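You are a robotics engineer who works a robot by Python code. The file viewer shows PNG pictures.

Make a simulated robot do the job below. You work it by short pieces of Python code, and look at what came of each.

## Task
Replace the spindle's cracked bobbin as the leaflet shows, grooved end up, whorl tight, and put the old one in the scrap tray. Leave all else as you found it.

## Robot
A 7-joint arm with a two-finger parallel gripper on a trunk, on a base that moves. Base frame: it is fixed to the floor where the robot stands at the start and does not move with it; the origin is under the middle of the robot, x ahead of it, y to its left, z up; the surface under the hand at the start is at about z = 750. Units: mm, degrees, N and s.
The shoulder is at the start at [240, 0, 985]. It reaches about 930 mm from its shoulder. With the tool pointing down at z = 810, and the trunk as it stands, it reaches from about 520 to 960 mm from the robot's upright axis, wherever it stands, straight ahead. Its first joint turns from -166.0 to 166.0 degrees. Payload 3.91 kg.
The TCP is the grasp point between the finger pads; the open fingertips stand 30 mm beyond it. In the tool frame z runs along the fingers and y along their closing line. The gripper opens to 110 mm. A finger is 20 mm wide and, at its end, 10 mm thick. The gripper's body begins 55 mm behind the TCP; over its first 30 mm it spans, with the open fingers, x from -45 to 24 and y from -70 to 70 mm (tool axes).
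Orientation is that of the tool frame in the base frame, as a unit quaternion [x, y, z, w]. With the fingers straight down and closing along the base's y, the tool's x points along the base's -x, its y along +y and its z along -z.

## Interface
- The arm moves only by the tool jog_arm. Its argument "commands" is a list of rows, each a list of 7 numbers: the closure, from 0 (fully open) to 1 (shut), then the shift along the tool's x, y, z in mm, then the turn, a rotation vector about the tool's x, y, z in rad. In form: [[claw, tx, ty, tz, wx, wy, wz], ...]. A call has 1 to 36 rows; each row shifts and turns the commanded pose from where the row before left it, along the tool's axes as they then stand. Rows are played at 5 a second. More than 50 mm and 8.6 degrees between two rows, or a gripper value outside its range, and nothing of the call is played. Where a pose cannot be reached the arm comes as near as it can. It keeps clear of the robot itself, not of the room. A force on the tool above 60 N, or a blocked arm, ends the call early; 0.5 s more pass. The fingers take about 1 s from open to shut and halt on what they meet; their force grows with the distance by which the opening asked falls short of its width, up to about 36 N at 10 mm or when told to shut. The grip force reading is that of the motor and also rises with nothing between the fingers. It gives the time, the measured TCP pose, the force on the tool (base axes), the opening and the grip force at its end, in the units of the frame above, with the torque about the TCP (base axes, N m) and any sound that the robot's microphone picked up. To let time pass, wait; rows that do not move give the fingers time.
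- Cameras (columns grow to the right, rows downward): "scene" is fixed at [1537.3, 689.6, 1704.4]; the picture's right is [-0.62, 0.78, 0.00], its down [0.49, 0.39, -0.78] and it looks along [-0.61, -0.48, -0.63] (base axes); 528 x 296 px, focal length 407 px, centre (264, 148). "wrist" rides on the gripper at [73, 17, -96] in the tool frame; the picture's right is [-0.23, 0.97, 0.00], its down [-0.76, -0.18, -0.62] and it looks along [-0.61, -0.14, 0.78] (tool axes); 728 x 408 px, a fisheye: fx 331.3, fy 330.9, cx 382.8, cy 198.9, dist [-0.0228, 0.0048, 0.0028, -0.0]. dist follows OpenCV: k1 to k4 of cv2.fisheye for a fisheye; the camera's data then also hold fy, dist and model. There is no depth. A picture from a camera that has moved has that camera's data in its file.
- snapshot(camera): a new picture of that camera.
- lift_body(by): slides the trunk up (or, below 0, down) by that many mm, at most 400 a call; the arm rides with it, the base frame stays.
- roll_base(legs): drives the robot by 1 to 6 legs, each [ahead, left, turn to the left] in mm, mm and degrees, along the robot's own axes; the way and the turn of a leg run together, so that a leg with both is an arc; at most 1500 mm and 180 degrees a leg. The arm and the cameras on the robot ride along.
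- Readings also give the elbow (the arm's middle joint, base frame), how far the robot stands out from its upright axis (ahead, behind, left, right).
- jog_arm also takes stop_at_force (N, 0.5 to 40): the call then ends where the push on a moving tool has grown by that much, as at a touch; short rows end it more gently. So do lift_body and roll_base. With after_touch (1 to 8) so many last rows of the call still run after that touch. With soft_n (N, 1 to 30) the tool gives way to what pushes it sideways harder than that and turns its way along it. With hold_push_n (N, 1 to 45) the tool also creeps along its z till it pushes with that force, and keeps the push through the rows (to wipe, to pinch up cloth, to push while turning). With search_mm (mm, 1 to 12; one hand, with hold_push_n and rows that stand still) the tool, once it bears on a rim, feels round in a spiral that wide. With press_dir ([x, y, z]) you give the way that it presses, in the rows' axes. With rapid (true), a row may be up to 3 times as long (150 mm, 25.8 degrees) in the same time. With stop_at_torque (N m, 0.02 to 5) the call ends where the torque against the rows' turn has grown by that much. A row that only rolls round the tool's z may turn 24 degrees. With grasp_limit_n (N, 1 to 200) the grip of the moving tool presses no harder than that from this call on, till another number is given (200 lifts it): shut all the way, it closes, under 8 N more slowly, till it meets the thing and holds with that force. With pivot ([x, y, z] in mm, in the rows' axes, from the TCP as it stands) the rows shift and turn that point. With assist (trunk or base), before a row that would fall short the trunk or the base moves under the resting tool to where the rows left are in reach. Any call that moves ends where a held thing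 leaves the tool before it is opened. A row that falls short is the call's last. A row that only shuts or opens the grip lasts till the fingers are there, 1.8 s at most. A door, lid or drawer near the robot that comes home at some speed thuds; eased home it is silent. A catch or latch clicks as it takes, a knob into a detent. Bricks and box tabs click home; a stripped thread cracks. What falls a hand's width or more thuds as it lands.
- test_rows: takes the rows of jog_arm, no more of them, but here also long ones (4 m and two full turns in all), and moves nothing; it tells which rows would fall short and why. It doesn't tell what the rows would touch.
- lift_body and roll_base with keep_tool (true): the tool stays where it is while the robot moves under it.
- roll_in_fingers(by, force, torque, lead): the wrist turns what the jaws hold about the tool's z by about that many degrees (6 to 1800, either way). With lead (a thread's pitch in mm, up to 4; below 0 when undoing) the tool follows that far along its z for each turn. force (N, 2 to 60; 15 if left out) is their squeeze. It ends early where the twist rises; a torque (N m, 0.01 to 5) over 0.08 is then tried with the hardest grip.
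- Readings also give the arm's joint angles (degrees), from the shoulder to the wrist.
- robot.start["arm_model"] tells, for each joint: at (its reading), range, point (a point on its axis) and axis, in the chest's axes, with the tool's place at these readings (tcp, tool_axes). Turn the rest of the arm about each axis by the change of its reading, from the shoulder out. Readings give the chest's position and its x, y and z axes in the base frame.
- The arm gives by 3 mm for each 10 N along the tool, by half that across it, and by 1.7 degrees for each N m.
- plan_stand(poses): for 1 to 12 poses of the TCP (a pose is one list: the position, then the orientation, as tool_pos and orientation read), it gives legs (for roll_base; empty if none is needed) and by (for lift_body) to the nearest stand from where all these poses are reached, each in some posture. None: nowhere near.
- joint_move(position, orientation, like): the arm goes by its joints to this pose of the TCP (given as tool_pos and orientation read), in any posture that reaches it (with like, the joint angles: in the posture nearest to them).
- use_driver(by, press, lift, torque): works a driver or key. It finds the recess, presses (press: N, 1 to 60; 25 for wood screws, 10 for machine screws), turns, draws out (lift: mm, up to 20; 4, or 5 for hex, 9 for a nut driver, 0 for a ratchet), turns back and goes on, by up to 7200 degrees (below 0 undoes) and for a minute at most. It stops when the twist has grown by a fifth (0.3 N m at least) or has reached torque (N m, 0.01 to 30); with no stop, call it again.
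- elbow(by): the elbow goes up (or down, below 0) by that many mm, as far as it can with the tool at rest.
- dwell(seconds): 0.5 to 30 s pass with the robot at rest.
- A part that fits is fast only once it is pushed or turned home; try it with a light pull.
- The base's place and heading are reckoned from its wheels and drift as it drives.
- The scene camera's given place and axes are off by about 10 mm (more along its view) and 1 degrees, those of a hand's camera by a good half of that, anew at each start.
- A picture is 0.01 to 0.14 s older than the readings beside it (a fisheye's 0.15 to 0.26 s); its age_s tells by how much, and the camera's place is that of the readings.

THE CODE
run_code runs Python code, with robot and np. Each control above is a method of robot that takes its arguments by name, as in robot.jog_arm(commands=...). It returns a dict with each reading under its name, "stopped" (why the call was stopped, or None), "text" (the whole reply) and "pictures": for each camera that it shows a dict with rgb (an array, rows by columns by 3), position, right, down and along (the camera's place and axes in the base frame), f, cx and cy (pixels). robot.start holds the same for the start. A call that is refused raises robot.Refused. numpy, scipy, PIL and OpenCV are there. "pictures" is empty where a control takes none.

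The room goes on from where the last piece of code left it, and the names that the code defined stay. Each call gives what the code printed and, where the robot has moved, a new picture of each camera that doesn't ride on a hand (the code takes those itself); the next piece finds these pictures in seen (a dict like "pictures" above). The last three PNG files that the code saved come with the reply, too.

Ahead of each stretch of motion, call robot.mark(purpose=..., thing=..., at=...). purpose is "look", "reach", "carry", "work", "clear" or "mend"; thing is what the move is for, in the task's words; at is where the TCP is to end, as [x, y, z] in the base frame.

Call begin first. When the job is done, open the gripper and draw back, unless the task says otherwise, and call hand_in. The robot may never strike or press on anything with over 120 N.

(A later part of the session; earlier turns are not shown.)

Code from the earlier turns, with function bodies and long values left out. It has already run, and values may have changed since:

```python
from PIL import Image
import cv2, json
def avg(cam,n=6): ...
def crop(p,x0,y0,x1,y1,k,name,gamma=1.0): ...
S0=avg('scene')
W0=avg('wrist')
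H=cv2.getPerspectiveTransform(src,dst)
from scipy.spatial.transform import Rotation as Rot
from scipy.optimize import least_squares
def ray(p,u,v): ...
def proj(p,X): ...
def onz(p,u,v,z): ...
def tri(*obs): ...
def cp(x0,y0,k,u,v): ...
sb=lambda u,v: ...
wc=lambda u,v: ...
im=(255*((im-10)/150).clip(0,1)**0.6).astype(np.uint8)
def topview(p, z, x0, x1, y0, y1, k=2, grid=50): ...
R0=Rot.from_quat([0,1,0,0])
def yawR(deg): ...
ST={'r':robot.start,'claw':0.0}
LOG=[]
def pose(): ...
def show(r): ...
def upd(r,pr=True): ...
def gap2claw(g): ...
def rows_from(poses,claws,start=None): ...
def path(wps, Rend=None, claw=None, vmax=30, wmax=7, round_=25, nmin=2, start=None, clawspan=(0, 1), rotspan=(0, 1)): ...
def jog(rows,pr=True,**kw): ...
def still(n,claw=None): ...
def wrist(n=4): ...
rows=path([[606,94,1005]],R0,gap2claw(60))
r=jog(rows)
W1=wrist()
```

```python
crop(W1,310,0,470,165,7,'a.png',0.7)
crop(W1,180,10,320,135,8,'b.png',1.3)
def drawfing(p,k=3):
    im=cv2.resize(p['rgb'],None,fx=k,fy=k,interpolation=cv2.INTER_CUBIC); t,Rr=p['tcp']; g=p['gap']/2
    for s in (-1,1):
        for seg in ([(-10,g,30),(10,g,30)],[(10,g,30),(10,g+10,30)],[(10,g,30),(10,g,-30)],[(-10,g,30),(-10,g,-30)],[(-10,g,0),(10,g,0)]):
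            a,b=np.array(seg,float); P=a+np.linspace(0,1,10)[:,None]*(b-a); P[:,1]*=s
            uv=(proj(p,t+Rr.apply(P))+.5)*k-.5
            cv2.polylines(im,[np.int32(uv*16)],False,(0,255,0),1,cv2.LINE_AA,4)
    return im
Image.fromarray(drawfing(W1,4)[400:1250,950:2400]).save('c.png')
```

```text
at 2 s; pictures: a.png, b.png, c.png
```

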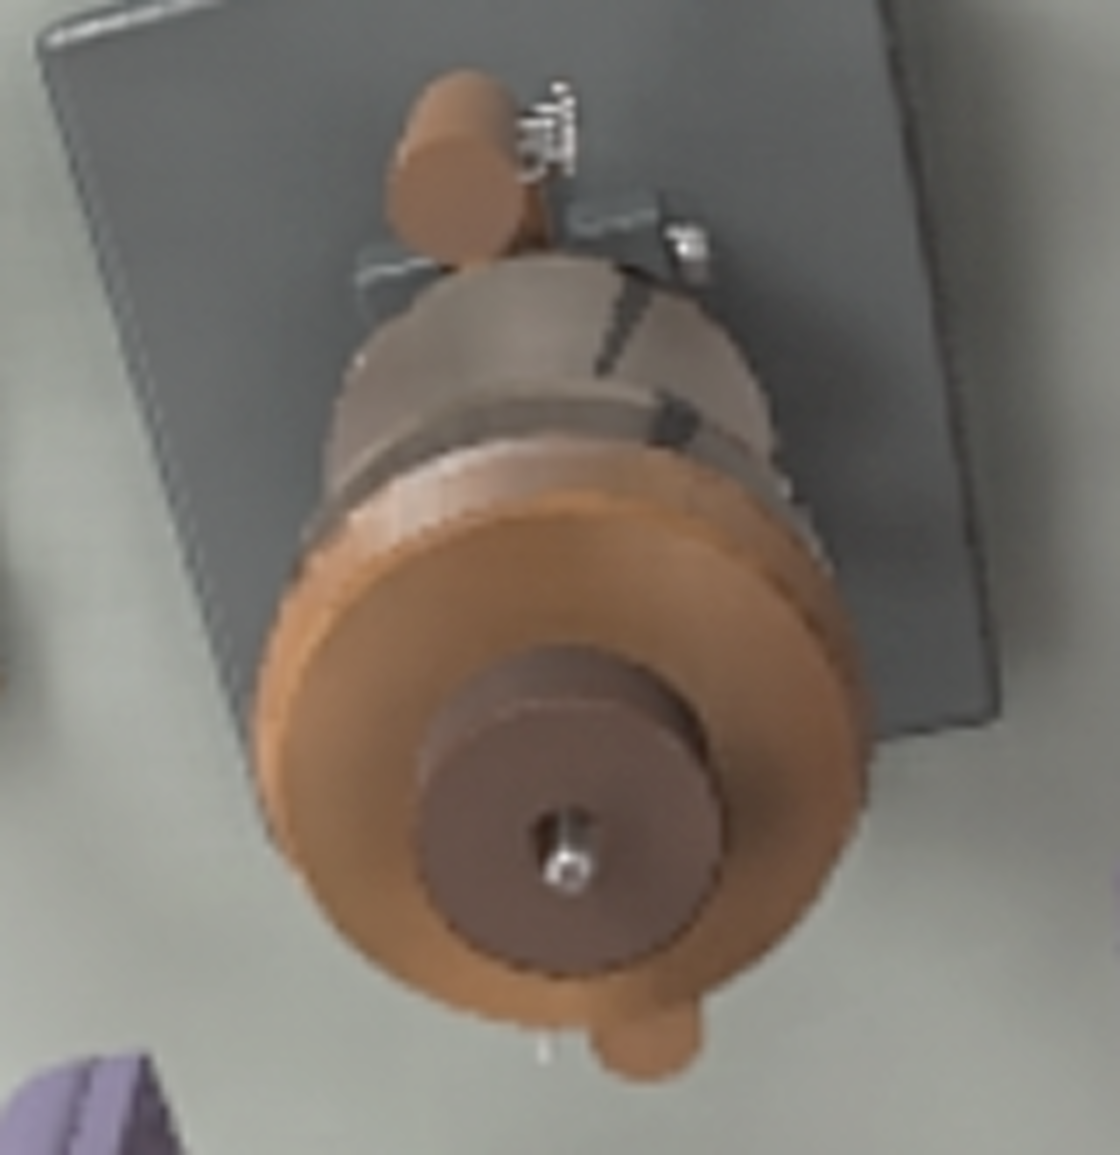

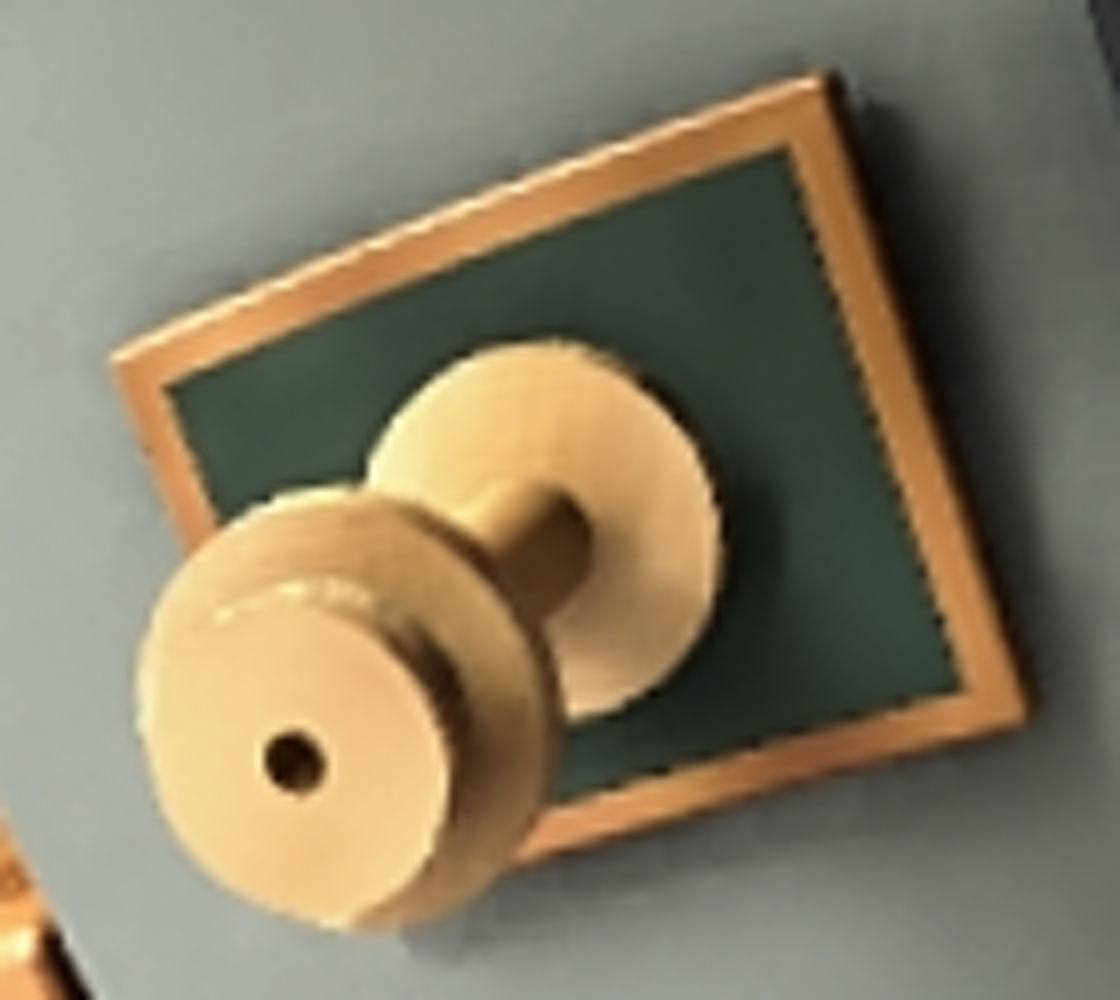

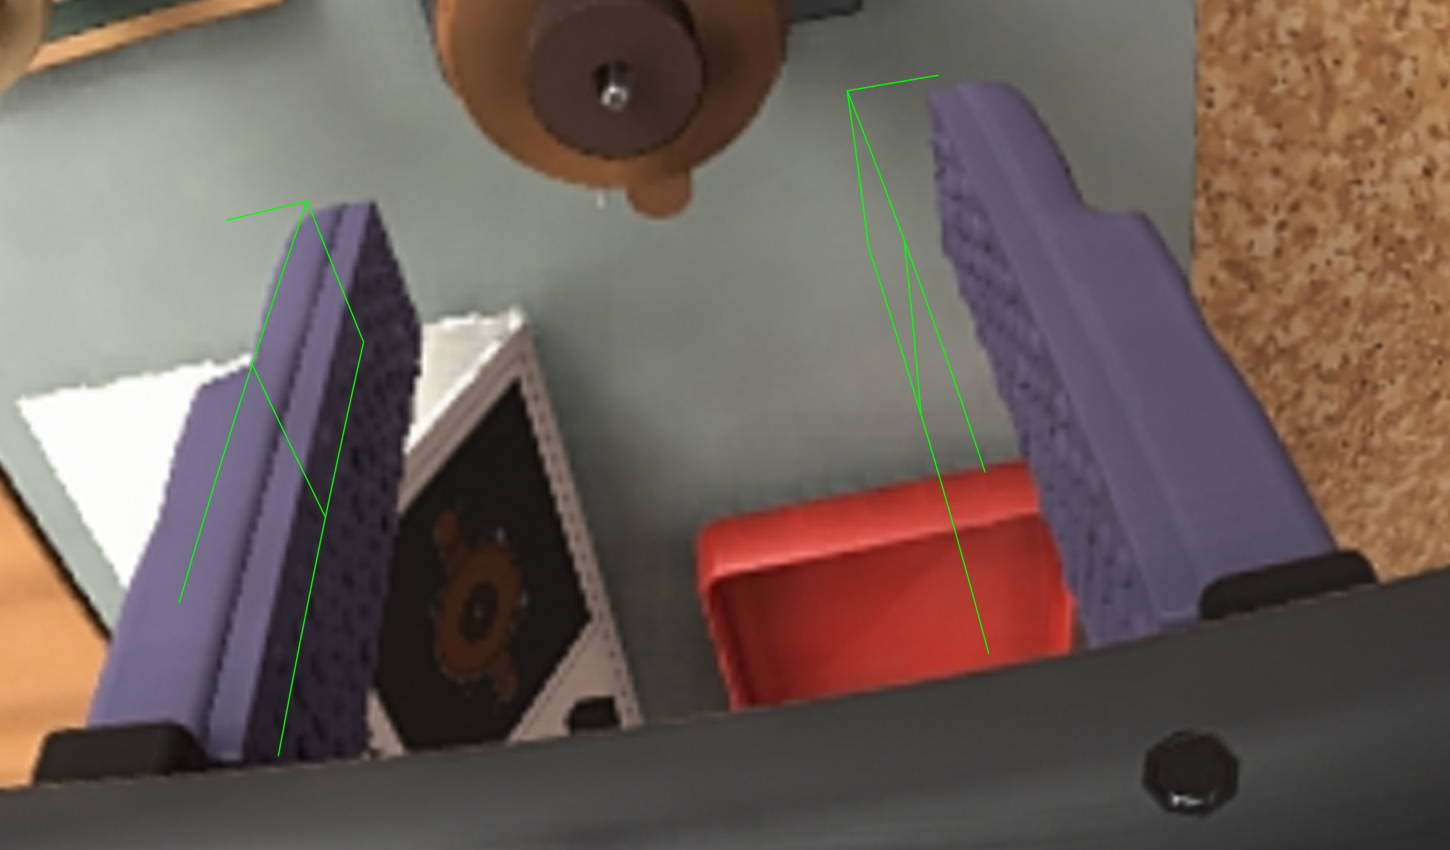

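```python
w=robot.snapshot(camera='wrist'); print(w['text'],w['taken'])
np.set_printoptions(precision=4)
for p in (robot.start['pictures']['wrist'],W0,W1,w['pictures']['wrist']):
    print(p['position'],p['right'],p['down'],p['along'])
for p in (W0,W1):
    t,Rr=p['tcp']; print(Rr.inv().apply(p['position']-t),Rr.inv().apply(np.array([p['right'],p['down'],p['along']])))
np.set_printoptions(precision=2)
def pair(p,boxes,k,name,g=0.7):
    ims=[]
    for b in boxes:
        c=p['rgb'][b[1]:b[3],b[0]:b[2]]; c=(255*(c/255.)**g).astype(np.uint8)
        ims.append(cv2.resize(c,None,fx=k,fy=k,interpolation=cv2.INTER_CUBIC))
    Image.fromarray(np.hstack(ims)).save(name)
pair(W1,[(300,140,360,220),(455,105,515,185)],12,'a.png')
pair(W0,[(250,150,310,230),(510,100,570,180)],12,'b.png')
```

```text
taken 
[ 457.6   32.5 1183.9] [0.2253 0.9743 0.0011] [ 0.7611 -0.1767  0.6241] [ 0.6082 -0.1399 -0.7814]
[ 457.6   32.5 1183.9] [0.2253 0.9743 0.0011] [ 0.7611 -0.1767  0.6241] [ 0.6082 -0.1399 -0.7814]
[ 532.4  110.5 1102.6] [0.2289 0.9734 0.0012] [ 0.7605 -0.1797  0.6241] [ 0.6077 -0.1418 -0.7814]
[ 532.4  110.5 1102.6] [0.2289 0.9734 0.0012] [ 0.7605 -0.1797  0.6241] [ 0.6077 -0.1418 -0.7814]
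[ 72.8  17.  -97.3] [[-0.2253  0.9743 -0.0011]
 [-0.7611 -0.1767 -0.6241]
 [-0.6082 -0.1399  0.7814]]
[ 73.733   16.6352 -95.6339] [[-0.227   0.9739  0.0027]
 [-0.7609 -0.1757 -0.6248]
 [-0.608  -0.1437  0.7808]]
at 2 s; pictures: a.png, b.png
```

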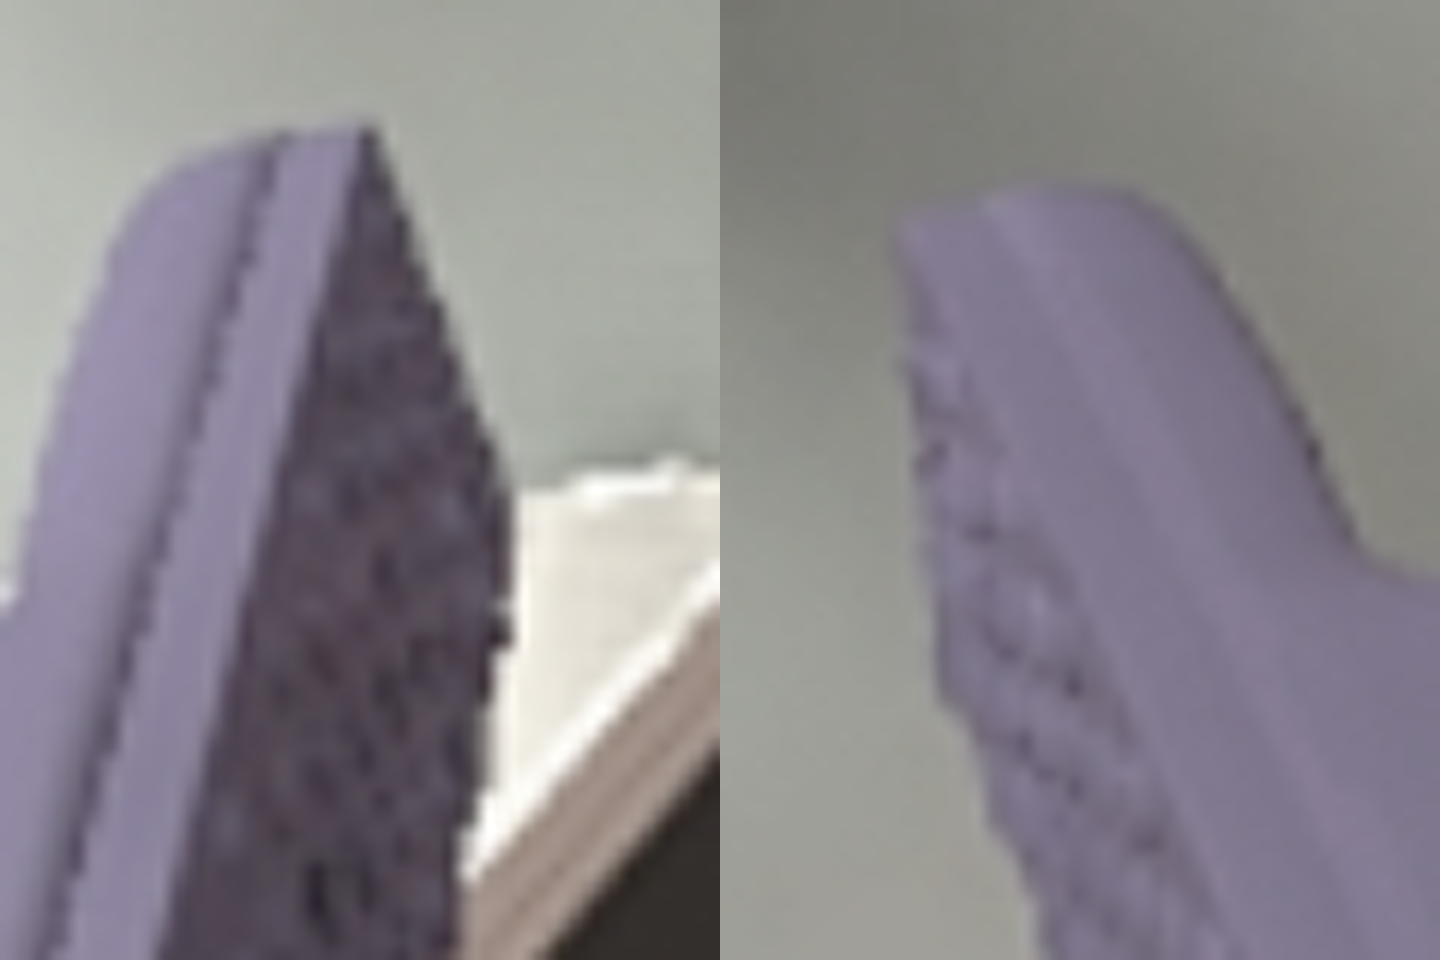

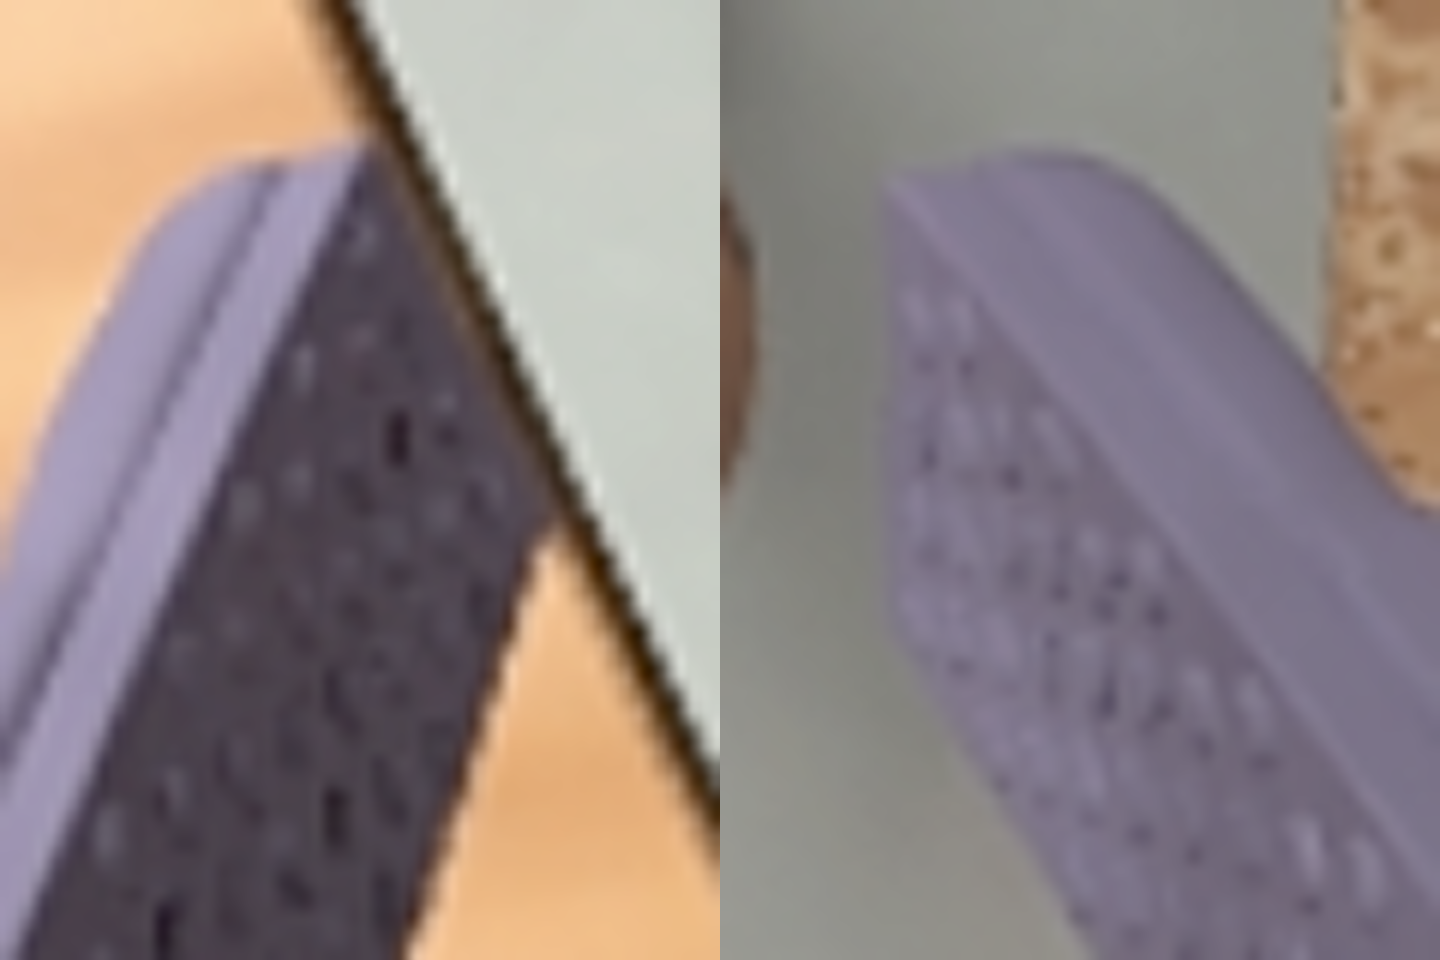

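```python
def camR(p): 
    return Rot.from_matrix(np.array([p['right'],p['down'],p['along']]).T)
MS=[]
def addmount(p):
    t,Rr=p['tcp']; MS.append((Rr.inv().apply(p['position']-t),Rr.inv()*camR(p)))
addmount(W0);addmount(W1)
def mount():
    return np.mean([m[0] for m in MS],0),Rot.concatenate([m[1] for m in MS]).mean()
def tcp_of(p):
    mt,mR=mount(); Rr=camR(p)*mR.inv(); return np.array(p['position'])-Rr.apply(mt),Rr
def corr(p,x):
    q=dict(p); Rc=camR(p); q['position']=np.array(p['position'])+Rc.apply(x[:3]); M=(Rc*Rot.from_rotvec(np.radians(x[3:6]))).as_matrix()
    q['right'],q['down'],q['along']=M.T; return q
# floor matches
def floor_matches(pa,pb,z=0,box=(-400,1500,-1700,1600),k=0.3,step=22,half=14):
    x0,x1,y0,y1=box
    A=topview(pa,z,x0,x1,y0,y1,k,0);B=topview(pb,z,x0,x1,y0,y1,k,0)
    ga=cv2.cvtColor(A,cv2.COLOR_RGB2GRAY).astype(np.float32);gb=cv2.cvtColor(B,cv2.COLOR_RGB2GRAY).astype(np.float32)
    ga-=cv2.GaussianBlur(ga,(0,0),3);gb-=cv2.GaussianBlur(gb,(0,0),3);out=[];s=10
    for r in range(half+s,ga.shape[0]-half-s,step):
        for c in range(half+s,ga.shape[1]-half-s,step):
            T=ga[r-half:r+half+1,c-half:c+half+1]
            if T.std()<4 or A[r-half:r+half+1,c-half:c+half+1].max(2).min()<12: continue
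            m=cv2.matchTemplate(gb[r-half-s:r+half+s+1,c-half-s:c+half+s+1],T,cv2.TM_CCOEFF_NORMED)
            j,i=np.unravel_index(m.argmax(),m.shape)
            if m.max()<0.75 or min(i,j)==0 or max(i,j)==2*s: continue
            if np.sort(m.ravel())[-12]>m.max()-0.2: continue
            di=(m[j,i-1]-m[j,i+1])/(2*(m[j,i-1]-2*m[j,i]+m[j,i+1]));dj=(m[j-1,i]-m[j+1,i])/(2*(m[j-1,i]-2*m[j,i]+m[j+1,i]))
            Pa=[x1-r/k,y1-c/k,z];Pb=[x1-(r+j-s+dj)/k,y1-(c+i-s+di)/k,z]
            out.append((proj(pa,Pa)[0],proj(pb,Pb)[0]))
    return out
FM=floor_matches(W0,W1); print(len(FM))
w1a=lambda u,v:cp(310,0,7,u,v); w1b=lambda u,v:cp(180,10,8,u,v); w0c=lambda u,v:cp(280,10,6,u,v); s0=lambda u,v:cp(228,108,12,u,v)
LM={'tip':[(W0,cp(440,70,10,527,727)),(W1,w1a(567,870))],
 'captop':[(W0,cp(440,70,10,513,697)),(W1,w1a(570,838))],
 'hole':[(W0,w0c(296,634)),(W1,w1b(295,762))],
 'm1':[(W0,w0c(90,369)),(W1,w1b(162,388))],
 'm2':[(W0,w0c(537,260)),(W1,w1b(790,143))],
 'm3':[(W0,w0c(614,594)),(W1,w1b(961,690))],
 'armtop':[(W0,w0c(1170,385)),(W1,w1a(457,198))],
}
FG=[(W1,(10,-1,30),cp(300,140,12,372,120)),(W1,(-10,-1,30),cp(300,140,12,520,512)),(W1,(10,1,30),cp(455,105,12,893-720,215)),(W1,(-10,1,30),cp(455,105,12,940-720,690)),
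    (W0,(10,-1,30),cp(250,150,12,372,137)),(W0,(-10,-1,30),cp(250,150,12,560,515)),(W0,(10,1,30),cp(510,100,12,884-720,178)),(W0,(-10,1,30),cp(510,100,12,888-720,628))]
def res(x,verbose=False):
    C={id(p):corr(p,x) for p in (W0,W1)}; out=[x[:3]/6,x[3:6]/0.6,[x[6]/1.0,x[7]/1.0,x[8]/0.7]]
    for n,obs in LM.items():
        X,_=tri(*[(C[id(p)],)+tuple(uv) for p,uv in obs]); e=np.concatenate([proj(C[id(p)],X)[0]-uv for p,uv in obs]); out.append(e/0.4)
        if verbose: print(n,X,e)
    for p,(a,s,c),uv in FG:
        t,Rr=tcp_of(p); e=proj(C[id(p)],t+Rr.apply([a+np.sign(a)*x[6],s*(p['gap']/2+x[8]),c+x[7]]))[0]-uv; out.append(e/0.5)
        if verbose: print('fing',e)
    ee=[]
    for a,b in FM:
        X=onz(C[id(W0)],a[0],a[1],0); ee.append(proj(C[id(W1)],X)[0]-b)
    ee=np.array(ee); out.append(ee.ravel()/0.6)
    if verbose: print('floor',np.median(np.abs(ee),0),np.median(ee,0))
    return np.concatenate(out)
sol=least_squares(res,np.zeros(9),loss='soft_l1'); XC=sol.x.copy(); print(XC); res(XC,True)
print('sd',np.sqrt(np.diag(np.linalg.inv(sol.jac.T@sol.jac))))
print(tcp_of(W0)[0],tcp_of(W1)[0])
```

```text
192
[-4.71 -2.16  1.02 -0.53 -1.54  0.43 -0.52  0.46  0.57]
tip [614.51  86.21 925.91] [ 0.16 -0.89 -0.21  1.39]
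captop [614.51  86.47 920.08] [ 0.2  -1.03 -0.27  1.59]
hole [591.78 -76.12 834.26] [ 0.12 -0.81 -0.12  1.  ]
m1 [ 546.51 -125.4   752.01] [ 0.12 -0.51 -0.11  0.59]
m2 [551.62 -21.36 746.63] [ 0.31 -0.84 -0.33  1.05]
m3 [636.11 -25.94 747.24] [ 0.06 -0.3  -0.06  0.37]
armtop [565.14  87.73 874.13] [ 0.5  -0.99 -0.66  1.48]
fing [-0.27  1.17]
fing [0.72 1.8 ]
fing [-0.85 -0.42]
fing [-0.21 -3.22]
fing [0.25 1.95]
fing [0.11 1.43]
fing [-0.07 -1.61]
fing [ 0.58 -2.37]
floor [0.45 0.37] [ 0.45 -0.37]
sd [0.39 1.05 1.42 0.25 0.15 0.22 0.34 1.11 0.39]
[ 530.88   15.92 1087.4 ] [ 605.62   93.68 1006.1 ]
at 2 s; pictures: none, as the robot has not moved
```

```python
PICS=[W0,W1]
def res(x,verbose=False):
    C={}; out=[x[:3]/6,x[3:6]/0.8,[x[6]/1.0,x[7]/1.0,x[8]/0.7]]
    for i,p in enumerate(PICS):
        n=x[9+6*i:15+6*i]; C[id(p)]=corr(corr(p,n),x); out+= [n[:3]/0.6,n[3:]/0.15]
    for n,obs in LM.items():
        X,_=tri(*[(C[id(p)],)+tuple(uv) for p,uv in obs]); e=np.concatenate([proj(C[id(p)],X)[0]-uv for p,uv in obs]); out.append(e/0.3)
        if verbose: print(n,X,e)
    for p,(a,s,c),uv in FG:
        t,Rr=tcp_of(p); e=proj(corr(p,x),t+Rr.apply([a+np.sign(a)*x[6],s*(p['gap']/2+x[8]),c+x[7]]))[0]-uv; out.append(e/0.5)
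        if verbose: print('fing',e)
    ee=[]
    for a,b in FM:
        X=onz(C[id(W0)],a[0],a[1],0); ee.append(proj(C[id(W1)],X)[0]-b)
    ee=np.array(ee); out.append(ee.ravel()/0.4)
    if verbose: print('floor',np.median(np.abs(ee),0),np.median(ee,0))
    return np.concatenate(out)
sol=least_squares(res,np.zeros(21),loss='soft_l1'); XC=sol.x.copy(); print(XC); res(XC,True)
print('sd',np.sqrt(np.diag(np.linalg.inv(sol.jac.T@sol.jac))))
```

```text
[-7.07 -0.52 -0.74 -0.17 -0.6  -0.37 -0.26 -0.23  0.89  0.98 -0.12  0.71 -0.08 -0.07  0.01 -0.98  0.17 -1.06  0.07  0.1  -0.01]
tip [608.95  87.03 934.57] [-0.02  0.11  0.03 -0.18]
captop [608.99  87.31 928.78] [ 0.01 -0.04 -0.01  0.07]
hole [590.98 -71.94 841.29] [ 0.01 -0.07 -0.01  0.09]
m1 [ 547.29 -121.29  759.63] [-0.03  0.12  0.03 -0.14]
m2 [549.97 -18.69 755.74] [ 0.08 -0.22 -0.09  0.28]
m3 [632.79 -21.29 756.36] [-0.04  0.21  0.05 -0.25]
armtop [561.41  87.85 882.2 ] [ 0.03 -0.07 -0.05  0.1 ]
fing [-0.07 -0.32]
fing [0.31 1.34]
fing [0.07 0.28]
fing [-0.13 -1.83]
fing [ 0.19 -0.3 ]
fing [-0.41  0.27]
fing [0.03 0.15]
fing [-0.1  -0.09]
floor [0.03 0.03] [-0. -0.]
sd [0.84 1.13 1.32 0.36 0.3  0.13 0.15 1.02 0.32 1.23 0.55 1.02 0.12 0.13 0.1  1.23 0.56 1.1  0.12 0.13 0.11]
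at 2 s; pictures: none, as the robot has not moved
```

```python
C0=corr(corr(W0,XC[9:15]),XC); C1=corr(corr(W1,XC[15:21]),XC)
def circ(c,r,n=90):
    a=np.linspace(0,2*np.pi,n); return np.array(c,float)+np.c_[r*np.cos(a),r*np.sin(a),0*a]
def overlay(p,box,k,circles,name=None,g=0.7,lines=()):
    x0,y0,x1,y1=box; c=p['rgb'][y0:y1,x0:x1]; c=(255*(c/255.)**g).astype(np.uint8); im=cv2.resize(c,None,fx=k,fy=k,interpolation=cv2.INTER_CUBIC)
    cols=[(0,255,0),(255,0,0),(0,255,255),(255,0,255),(255,255,0),(0,0,255)]
    for i,(cc,r) in enumerate(circles):
        uv=(proj(p,circ(cc,r,60))-[x0,y0]+.5)*k-.5
        for q in uv: cv2.circle(im,tuple(np.int32(q*16)),20,cols[i%6],-1,cv2.LINE_AA,4)
    for a,b in lines:
        P=np.array(a)+np.linspace(0,1,10)[:,None]*(np.array(b)-np.array(a)); uv=(proj(p,P)-[x0,y0]+.5)*k-.5
        cv2.polylines(im,[np.int32(uv*16)],False,(0,255,0),1,cv2.LINE_AA,4)
    if name: Image.fromarray(im).save(name)
    return im
def fitcirc(obs,c0,r0,fixxy=False,fixz=False,fixr=False):
    def un(x): 
        return np.array([c0[0] if fixxy else x[0],c0[1] if fixxy else x[1],c0[2] if fixz else x[2]]),(r0 if fixr else x[3])
    def f(x):
        c,r=un(x); return np.array([np.linalg.norm((onz(p,u,v,c[2])-c)[:2])-r for p,(u,v) in obs]+list(1e-4*(x-np.r_[c0,r0])))
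    s=least_squares(f,np.r_[c0,r0]); c,r=un(s.x); return c,round(r,2),round(float(np.sqrt(np.mean(s.fun[:len(obs)]**2))),2)
w0d=lambda u,v:cp(440,70,10,u,v)
ax=np.array([609,87.3,928.8])
print('cap top',fitcirc([(C1,w1a(*q)) for q in [(418,840),(723,835),(570,980),(570,698),(462,940),(680,938),(465,738),(680,738)]]+[(C0,w0d(*q)) for q in [(380,700),(648,690),(515,820),(510,573)]],ax,12))
print('cap bottom',fitcirc([(C1,w1a(*q)) for q in [(565,645),(465,682),(670,682)]]+[(C0,w0d(*q)) for q in [(485,520),(352,640),(395,550)]],ax-[0,0,12],12,fixxy=True))
print('whorl top',fitcirc([(C1,w1a(*q)) for q in [(560,508),(283,770),(370,585),(760,585)]]+[(C0,w0d(*q)) for q in [(480,392),(230,640),(300,470)]],ax-[0,0,12],25,fixxy=True))
print('whorl far',fitcirc([(C1,w1a(*q)) for q in [(560,1028),(350,935),(800,920)]]+[(C0,w0d(*q)) for q in [(520,860),(690,735),(260,795)]],ax-[0,0,12],25,fixxy=True))
print('whorl low',fitcirc([(C1,w1a(*q)) for q in [(560,436),(256,730),(350,520),(770,520),(872,730)]]+[(C0,w0d(*q)) for q in [(450,306),(155,570),(250,385)]],ax-[0,0,25],25,fixxy=True))
print('old upper flange',fitcirc([(C1,w1a(*q)) for q in [(550,378),(400,430),(760,455)]]+[(C0,w0d(*q)) for q in [(420,230),(122,470),(215,300)]],ax-[0,0,50],28,fixxy=True))
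print('old lower flange',fitcirc([(C1,w1a(*q)) for q in [(550,252),(328,450),(400,305),(770,420)]]+[(C0,w0d(*q)) for q in [(18,240),(120,65),(482,220),(60,370)]],ax-[0,0,110],28,fixxy=True))
nb=np.array([591,-72,841.3])
print('new top',fitcirc([(C1,w1b(*q)) for q in [(452,780),(290,602),(400,660),(400,890),(320,925)]]+[(C0,w0c(*q)) for q in [(402,630),(300,530),(300,732),(370,705)]],nb,20))
print('new upper fl',fitcirc([(C1,w1b(*q)) for q in [(335,487),(138,690),(562,720),(200,545),(490,550)]]+[(C0,w0c(*q)) for q in [(167,600),(300,467),(453,605),(215,500)]],nb-[0,0,15],28,fixxy=True))
print('new lower fl',fitcirc([(C1,w1b(*q)) for q in [(545,340),(722,535),(367,480),(600,715),(670,400)]]+[(C0,w0c(*q)) for q in [(350,364),(477,490),(228,465),(440,400)]],nb-[0,0,80],28))
```

```text
cap top (array([609.2 ,  87.36, 929.08]), np.float64(12.83), 0.15)
cap bottom (array([609.  ,  87.3 , 918.17]), np.float64(13.13), 0.29)
whorl top (array([609.  ,  87.3 , 916.08]), np.float64(24.64), 0.36)
whorl far (array([609.  ,  87.3 , 916.03]), np.float64(25.69), 0.5)
whorl low (array([609.  ,  87.3 , 903.98]), np.float64(28.28), 0.49)
old upper flange (array([609.  ,  87.3 , 884.14]), np.float64(28.56), 0.29)
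old lower flange (array([609.  ,  87.3 , 813.47]), np.float64(28.72), 0.6)
new top (array([590.89, -72.85, 841.17]), np.float64(21.08), 0.35)
new upper fl (array([591.  , -72.  , 826.47]), np.float64(28.96), 0.67)
new lower fl (array([590.06, -71.77, 760.44]), np.float64(28.65), 0.36)
at 2 s; pictures: none, as the robot has not moved
```

```python
def here():
    p=robot.snapshot(camera='wrist')['pictures']['wrist']; return tcp_of(p)
def wrist(n=4):
    robot.snapshot(camera='wrist')
    p=avg('wrist',n); p['tcp']=pose(); p['gap']=ST['r']['finger_gap']; addmount(p); return p
robot.mark(purpose='reach',thing='end cap on the spindle',at=[609,87.3,953])
r=jog(path([[609,87.3,985],[609,87.3,953]],R0,gap2claw(40),vmax=16,start=here()))
W2=wrist(); C2=corr(W2,XC); print(tcp_of(W2)[0],pose()[0])
overlay(C2,(300,40,500,260),5,[([609.2,87.3,929],12.9),([609,87.3,916],25),([609,87.3,904],28.3),([609,87.3,934.5],2)],'a.png');
```

```text
t 3.6 pos [609.6  86.  952.3] ypr [-0.11  0.    0.11] F [-0.5, 0.8, -0.4] T [0.0, 0.04, -0.03] gap 44.9 gf 0.2 stop None
    {'joint angles': [-76.5, 103.3, 69.1, 120.7, 67.7, 100.5, 131.2], "joints allow a turn about the tool's z of": [40.0, -70.0]}
[610.06  86.93 951.27] [609.6  86.  952.3]
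at 4 s; pictures: scene, a.png
```

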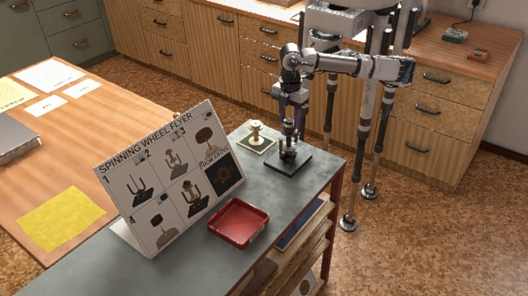

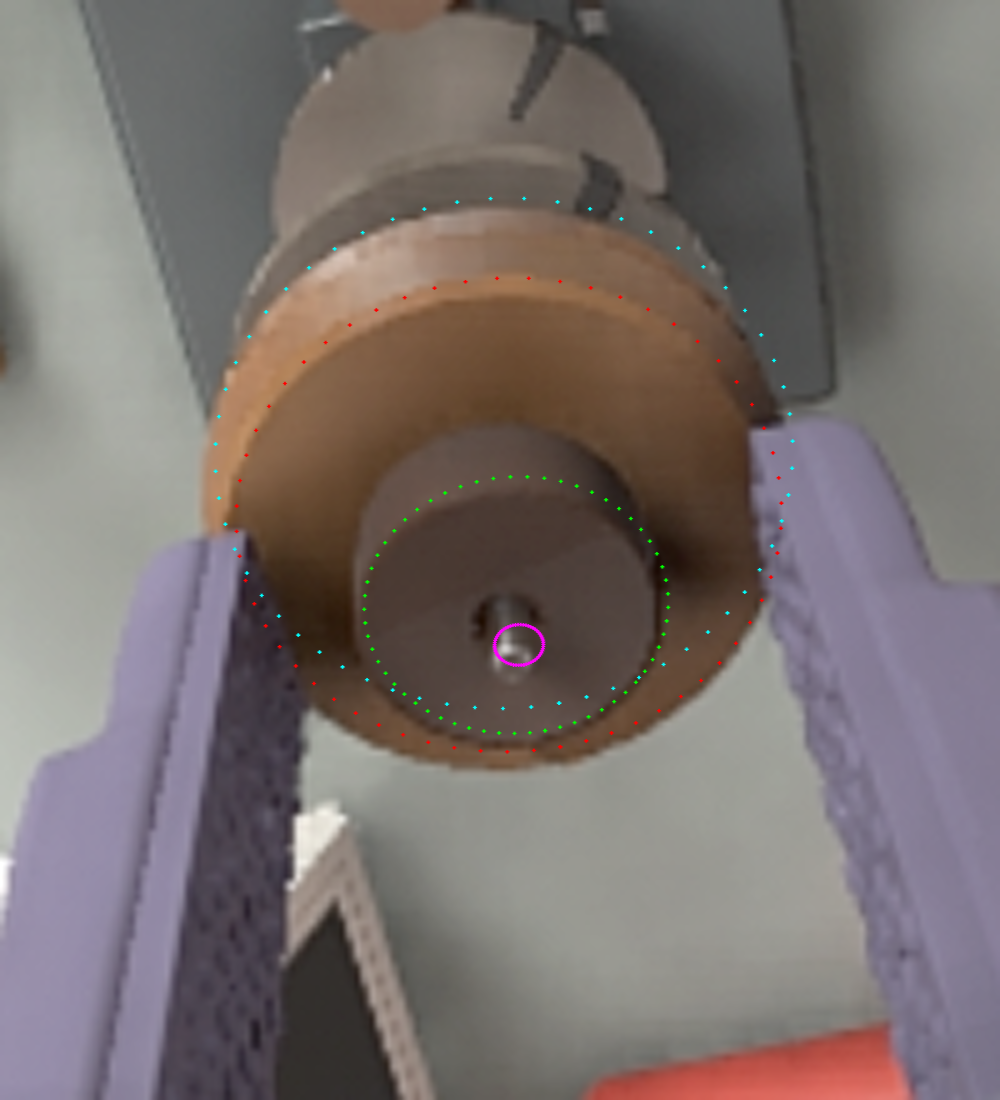

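```python
w2a=lambda u,v:cp(300,40,5,u,v)
PICS=[W0,W1,W2]
LM['tip'].append((W2,w2a(512,658))); LM['captop'].append((W2,w2a(507,618)))
LM['crack']=[(W0,w0d(325,155)),(W1,w1a(602,372)),(W2,w2a(516,118))]
FG+=[(W2,(10,-1,30),w2a(245,532)),(W2,(10,1,30),w2a(750,431))]
FMS=[(W0,W1,FM[::2]),(W1,W2,floor_matches(W1,W2)[::2])]
print([len(f[2]) for f in FMS])
def res(x,verbose=False):
    C={}; out=[x[:3]/6,x[3:6]/0.8,[x[6]/1.0,x[7]/1.0,x[8]/0.7]]
    for i,p in enumerate(PICS):
        n=x[9+6*i:15+6*i]; C[id(p)]=corr(corr(p,n),x); out+= [n[:3]/0.7,n[3:]/0.15]
    for n,obs in LM.items():
        X,_=tri(*[(C[id(p)],)+tuple(uv) for p,uv in obs]); e=np.concatenate([proj(C[id(p)],X)[0]-uv for p,uv in obs]); out.append(e/0.3)
        if verbose: print(n,X,e)
    for p,(a,s,c),uv in FG:
        t,Rr=tcp_of(p); e=proj(corr(p,x),t+Rr.apply([a+np.sign(a)*x[6],s*(p['gap']/2+x[8]),c+x[7]]))[0]-uv; out.append(e/0.5)
        if verbose: print('fing',e)
    for pa,pb,F in FMS:
        X=np.array([onz(C[id(pa)],a[0],a[1],0) for a,b in F]); ee=proj(C[id(pb)],X)-np.array([b for a,b in F]); out.append(ee.ravel()/0.3)
        if verbose: print('floor',np.median(np.abs(ee),0),np.median(ee,0))
    return np.concatenate(out)
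sol=least_squares(res,np.r_[XC,np.zeros(6)],loss='soft_l1'); XC=sol.x.copy(); print(XC); res(XC,True)
for i,p in enumerate(PICS): print('tcp',tcp_of(corr(p,XC[9+6*i:15+6*i]))[0],tcp_of(p)[0],p['tcp'][0])
C0,C1,C2=[corr(corr(p,XC[9+6*i:15+6*i]),XC) for i,p in enumerate(PICS)]
ax=tri((C0,)+LM['captop'][0][1],(C1,)+LM['captop'][1][1],(C2,)+LM['captop'][2][1])[0]
print('cap top',fitcirc([(C1,w1a(*q)) for q in [(418,840),(723,835),(570,980),(570,698),(462,940),(680,938),(465,738),(680,738)]]+[(C0,w0d(*q)) for q in [(380,700),(648,690),(515,820),(510,573)]]+[(C2,w2a(*q)) for q in [(355,620),(658,620),(505,745),(505,491)]],ax,12))
print('cap bottom',fitcirc([(C2,w2a(*q)) for q in [(498,424)]],ax-[0,0,12],12.9,fixxy=True,fixr=True))
print('whorl top',fitcirc([(C2,w2a(*q)) for q in [(498,293),(237,500),(330,350),(680,355)]]+[(C1,w1a(*q)) for q in [(560,508),(283,770),(370,585),(760,585)]],ax-[0,0,12],25,fixxy=True))
```

```text
[96, 95]
[-7.5  -1.24  0.15 -0.44 -0.61 -0.35 -0.36 -0.17  0.39  0.98 -0.08  0.55 -0.05 -0.12  0.02 -1.18  0.7  -1.05  0.1   0.05 -0.    0.03 -0.44  0.09
 -0.05  0.07 -0.01]
tip [609.87  86.13 934.2 ] [ 0.02  0.15  0.24 -0.15 -0.38 -0.13]
captop [609.66  86.25 928.75] [-0.03 -0.05 -0.17 -0.02  0.31  0.15]
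hole [592.07 -72.94 841.16] [ 0.01 -0.06 -0.01  0.08]
m1 [ 548.7  -122.35  759.39] [-0.03  0.13  0.03 -0.15]
m2 [551.49 -19.8  755.43] [ 0.08 -0.21 -0.09  0.26]
m3 [634.24 -22.47 756.45] [-0.04  0.21  0.05 -0.26]
armtop [562.49  86.84 881.8 ] [ 0.02 -0.04 -0.03  0.06]
crack [597.26  94.34 821.78] [ 0.07 -0.13 -0.13  0.25  0.06 -0.09]
fing [ 0.35 -0.28]
fing [0.76 1.27]
fing [-0.39  0.44]
fing [-0.57 -1.78]
fing [ 0.13 -0.14]
fing [-0.41  0.3 ]
fing [0.15 0.2 ]
fing [-0.03 -0.13]
fing [-1.44 -0.25]
fing [ 1.74 -0.02]
floor [0.03 0.03] [ 0.   -0.01]
floor [0.02 0.03] [-0. -0.]
tcp [ 531.17   16.08 1087.5 ] [ 530.65   15.46 1087.92] [ 530.4   15.5 1086.6]
tcp [ 604.87   92.23 1007.73] [ 605.39   93.21 1006.61] [ 606.1   94.1 1006.9]
tcp [609.91  87.16 950.99] [610.06  86.93 951.27] [609.6  86.  952.3]
cap top (array([609.87,  86.28, 929.19]), np.float64(12.81), 0.17)
cap bottom (array([609.66,  86.25, 917.67]), 12.9, 0.0)
whorl top (array([609.66,  86.25, 916.31]), np.float64(24.52), 0.25)
at 4 s; pictures: none, as the robot has not moved
```

```python
robot.mark(purpose='reach',thing='end cap on the spindle',at=[609.8,86.3,949.5])
c=gap2claw(38)
r=jog([[c,0.1,-0.9,1.5,0,0,0],[1,0,0,0,0,0,0]]+[[1,0,0,0,0,0,0]]*3,grasp_limit_n=25)
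W3=wrist(); C3=corr(W3,XC); print(tcp_of(W3)[0],pose()[0])
crop(W3,300,40,500,260,5,'a.png',0.7)
robot.mark(purpose='work',thing='end cap: draw it off the spindle',at=[609.8,86.3,975])
r=jog([[1,0,0,-2,0,0,0]]*3+[[1,0,0,-4,0,0,0]]*5,stop_at_force=10); print(r['text'])
W4=wrist(); C4=corr(W4,XC); print(tcp_of(W4)[0],pose()[0])
crop(W4,300,40,500,260,5,'b.png',0.7);
```

```text
t 5.3 pos [609.8  85.8 951.4] ypr [ 0.23 -0.    0.11] F [-0.2, 0.2, -0.4] T [-0.01, 0.01, 0.0] gap 24.9 gf 23.4 stop None
    {'mean force': [-0.1, -0.03, 0.04], 'joint angles': [-76.4, 103.4, 69.1, 120.8, 67.6, 100.5, 130.8], "joints allow a turn about the tool's z of": [40.0, -70.0]}
[609.37  84.46 951.15] [609.8  85.8 951.4]
t 7.3 pos [610.   85.3 977.8] ypr [ 0.11 -0.    0.11] F [-0.4, 0.7, 0.3] T [-0.02, 0.01, 0.05] gap 24.9 gf 23.0 stop None
    {'joint angles': [-75.8, 105.1, 66.4, 118.6, 65.1, 102.5, 131.1], "joints allow a turn about the tool's z of": [40.0, -50.0]}
clock: 7.3
tool_pos: [610.0, 85.3, 977.8]
orientation: [-0.001, 1.0, 0.001, 0.0]
contact_force: [-0.4, 0.7, 0.3]
torque: [-0.02, 0.01, 0.05]
finger_gap: 24.9
finger_force: 23.0
joint angles: [-75.8, 105.1, 66.4, 118.6, 65.1, 102.5, 131.1]
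elbow: [355.9, 324.5, 1089.5]
joints allow a turn about the tool's z of: [40.0, -50.0]
trunk travel left (down, up): [-500.0, 182.0]
robot x, y, heading: [-3.7, -1.8, 0.2]
stands out: [661.0, 340.0, 397.0, 340.0]
chest position: [141.0, 0.7, 983.4]
chest axes: [[1.0, 0.0, 0.0], [0.0, 1.0, 0.0], [0.0, 0.0, 1.0]]
[609.26  85.2  977.33] [610.   85.3 977.8]
at 7 s; pictures: scene, a.png, b.png
```

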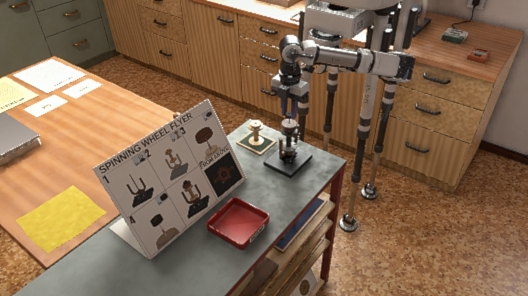

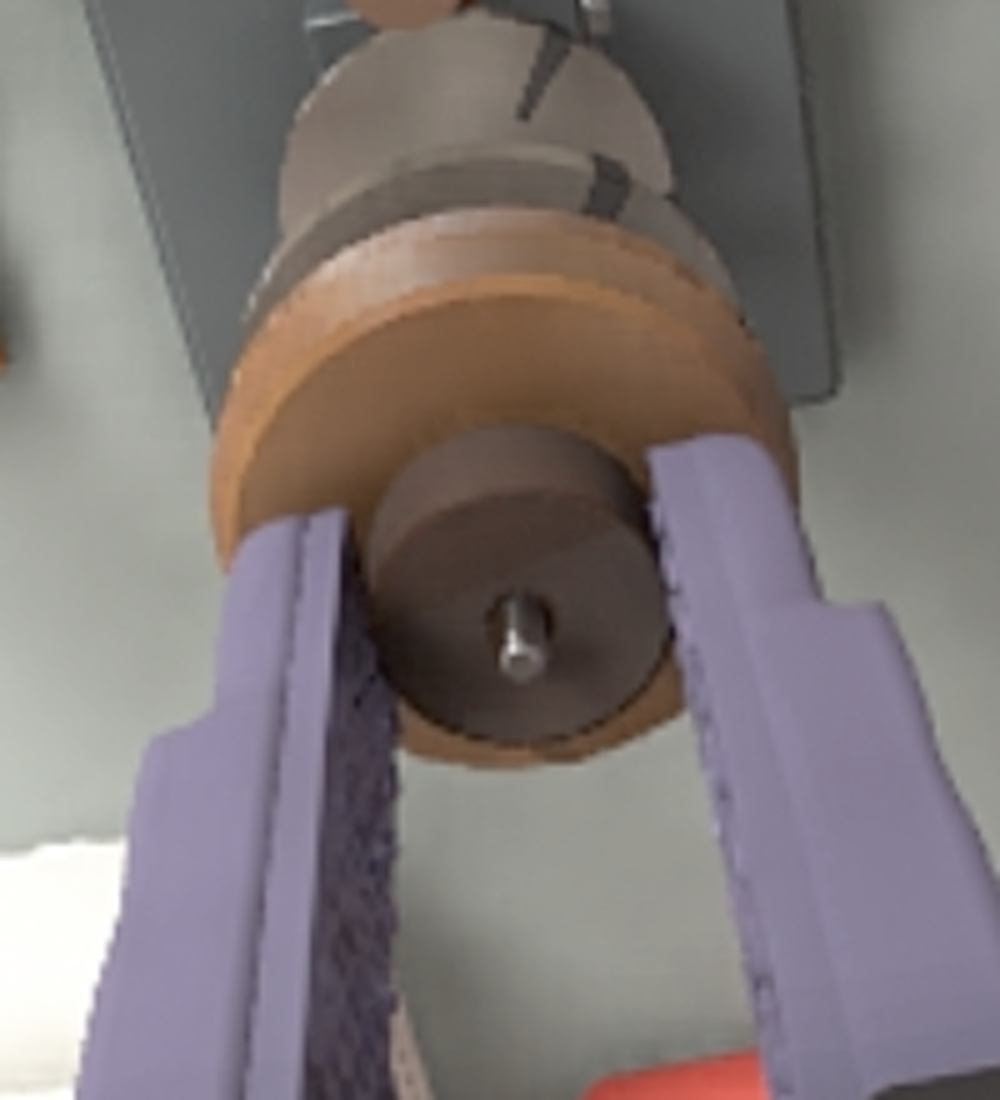

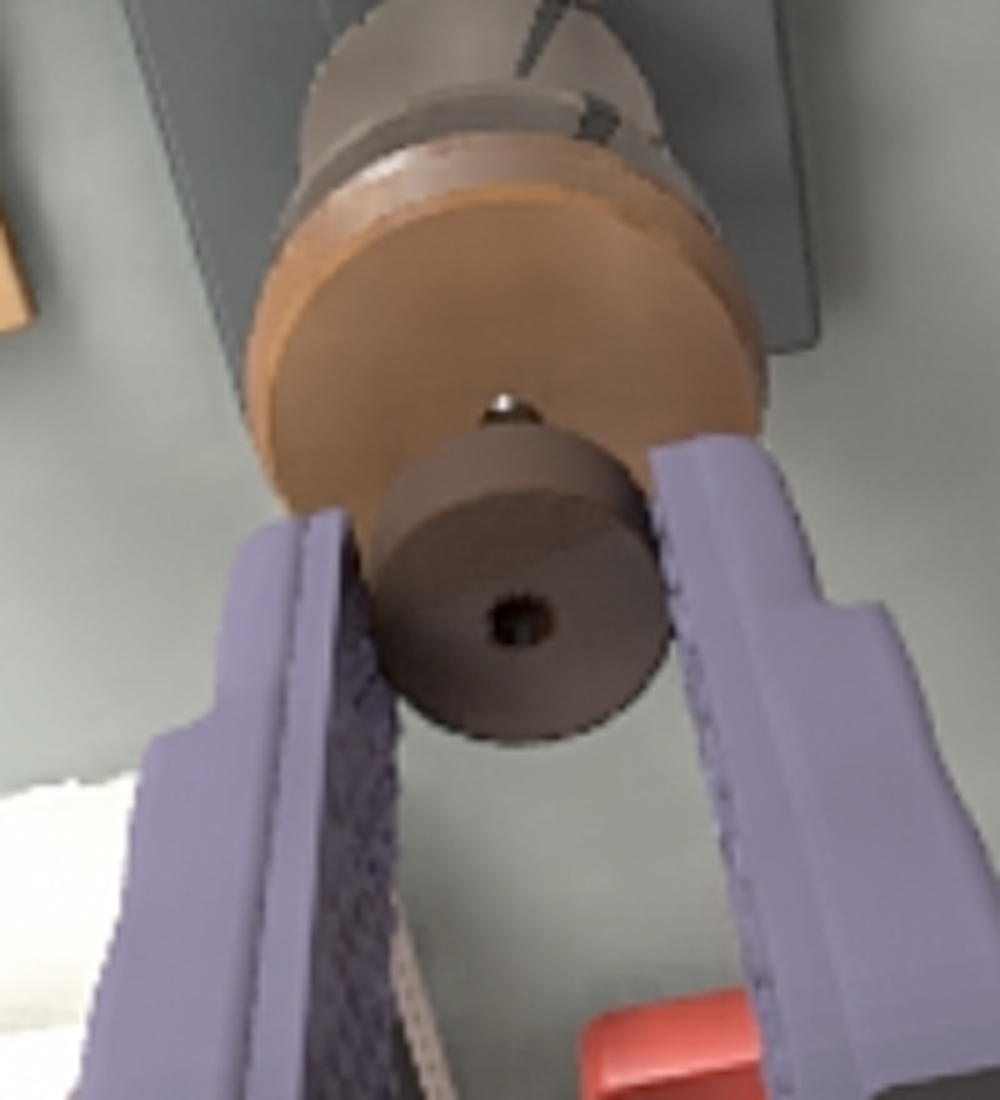

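```python
def now():
    a,Ra=here(); b,Rb=pose(); return (a+b)/2,Rot.concatenate([Ra,Rb]).mean()
robot.mark(purpose='carry',thing='end cap, to the table beside the stand',at=[725,195,784])
rows=path([[612,88,995],[725,195,975],[725,195,794]],R0,vmax=36,round_=60,start=now())
print(robot.test_rows(commands=rows)['text'],len(rows))
jog(rows)
r=jog([[1,0,0,2.5,0,0,0]]*7,stop_at_force=2.5); print(now()[0])
W5=wrist(); Image.fromarray(W5['rgb']).resize((1456,816),Image.LANCZOS).save('w.png')
```

```text
every row is in reach 13
t 10.3 pos [723.3 195.3 793.1] ypr [ 0.23 -0.23 -0.34] F [0.1, 0.7, -0.5] T [0.0, 0.0, -0.01] gap 24.9 gf 22.5 stop None
    {'joint angles': [-71.6, 92.7, 90.5, 98.9, 87.2, 88.8, 152.6], "joints allow a turn about the tool's z of": [10.0, -330.0]}
t 12.0 pos [724.5 195.8 782. ] ypr [ 0.23 -0.23 -0.34] F [-0.8, -0.3, 0.4] T [0.03, 0.01, -0.01] gap 24.9 gf 22.9 stop stopped in row 6: the force on the tool changed by as much as was asked; the commanded pose now lies on the row's line, as far along as the tool got
    {'joint angles': [-71.5, 92.0, 91.5, 98.7, 88.1, 87.9, 152.6], "joints allow a turn about the tool's z of": [20.0, -330.0], 'stopped in row 6': "the force on the tool changed by as much as was asked; the commanded pose now lies on the row's line, as far along as the tool got"}
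[723.74 195.5  781.78]
at 12 s; pictures: scene, w.png
```

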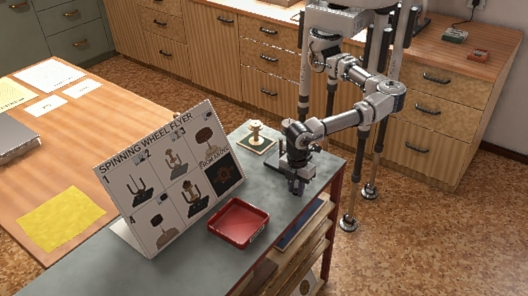

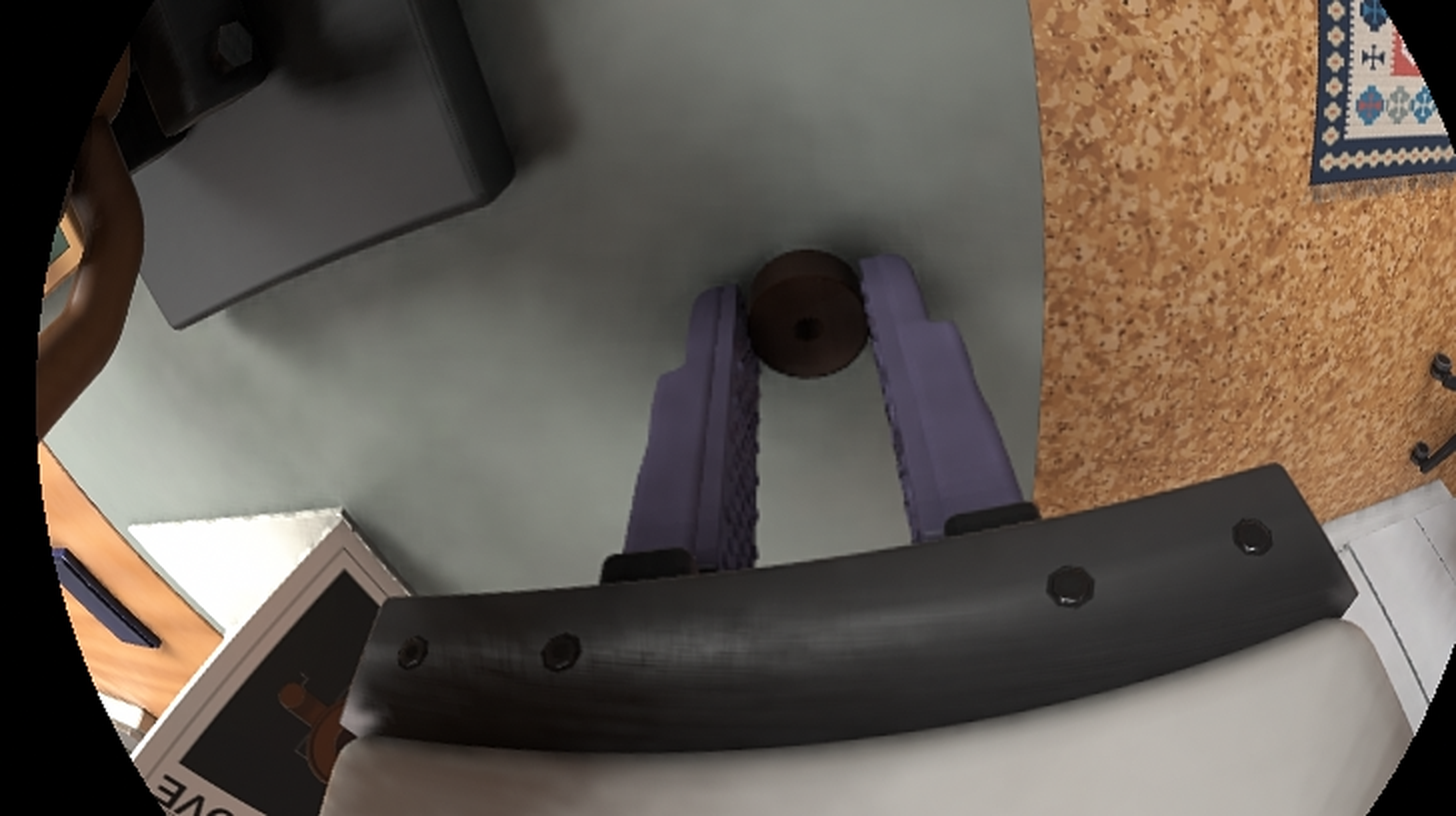

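```python
CAP_P=now()[0]
robot.mark(purpose='clear',thing='end cap',at=[715,185,940])
c=gap2claw(45); ST['claw']=c
rows=[[c,0,0,0,0,0,0]]+path([[724,195,860],[715,185,940]],R0,gap2claw(76),vmax=36,start=now(),clawspan=(0.2,0.7))
jog(rows)
W6=wrist(6); Image.fromarray(W6['rgb']).resize((1456,816),Image.LANCZOS).save('w.png')
```

```text
t 14.3 pos [716.5 186.3 941.6] ypr [-0.34  0.    0.11] F [0.9, -0.2, 0.0] T [-0.03, -0.02, -0.02] gap 75.7 gf 0.0 stop None
    {'joint angles': [-70.8, 103.8, 78.7, 95.5, 75.0, 99.7, 152.9], "joints allow a turn about the tool's z of": [20.0, -160.0]}
at 14 s; pictures: scene, w.png
```

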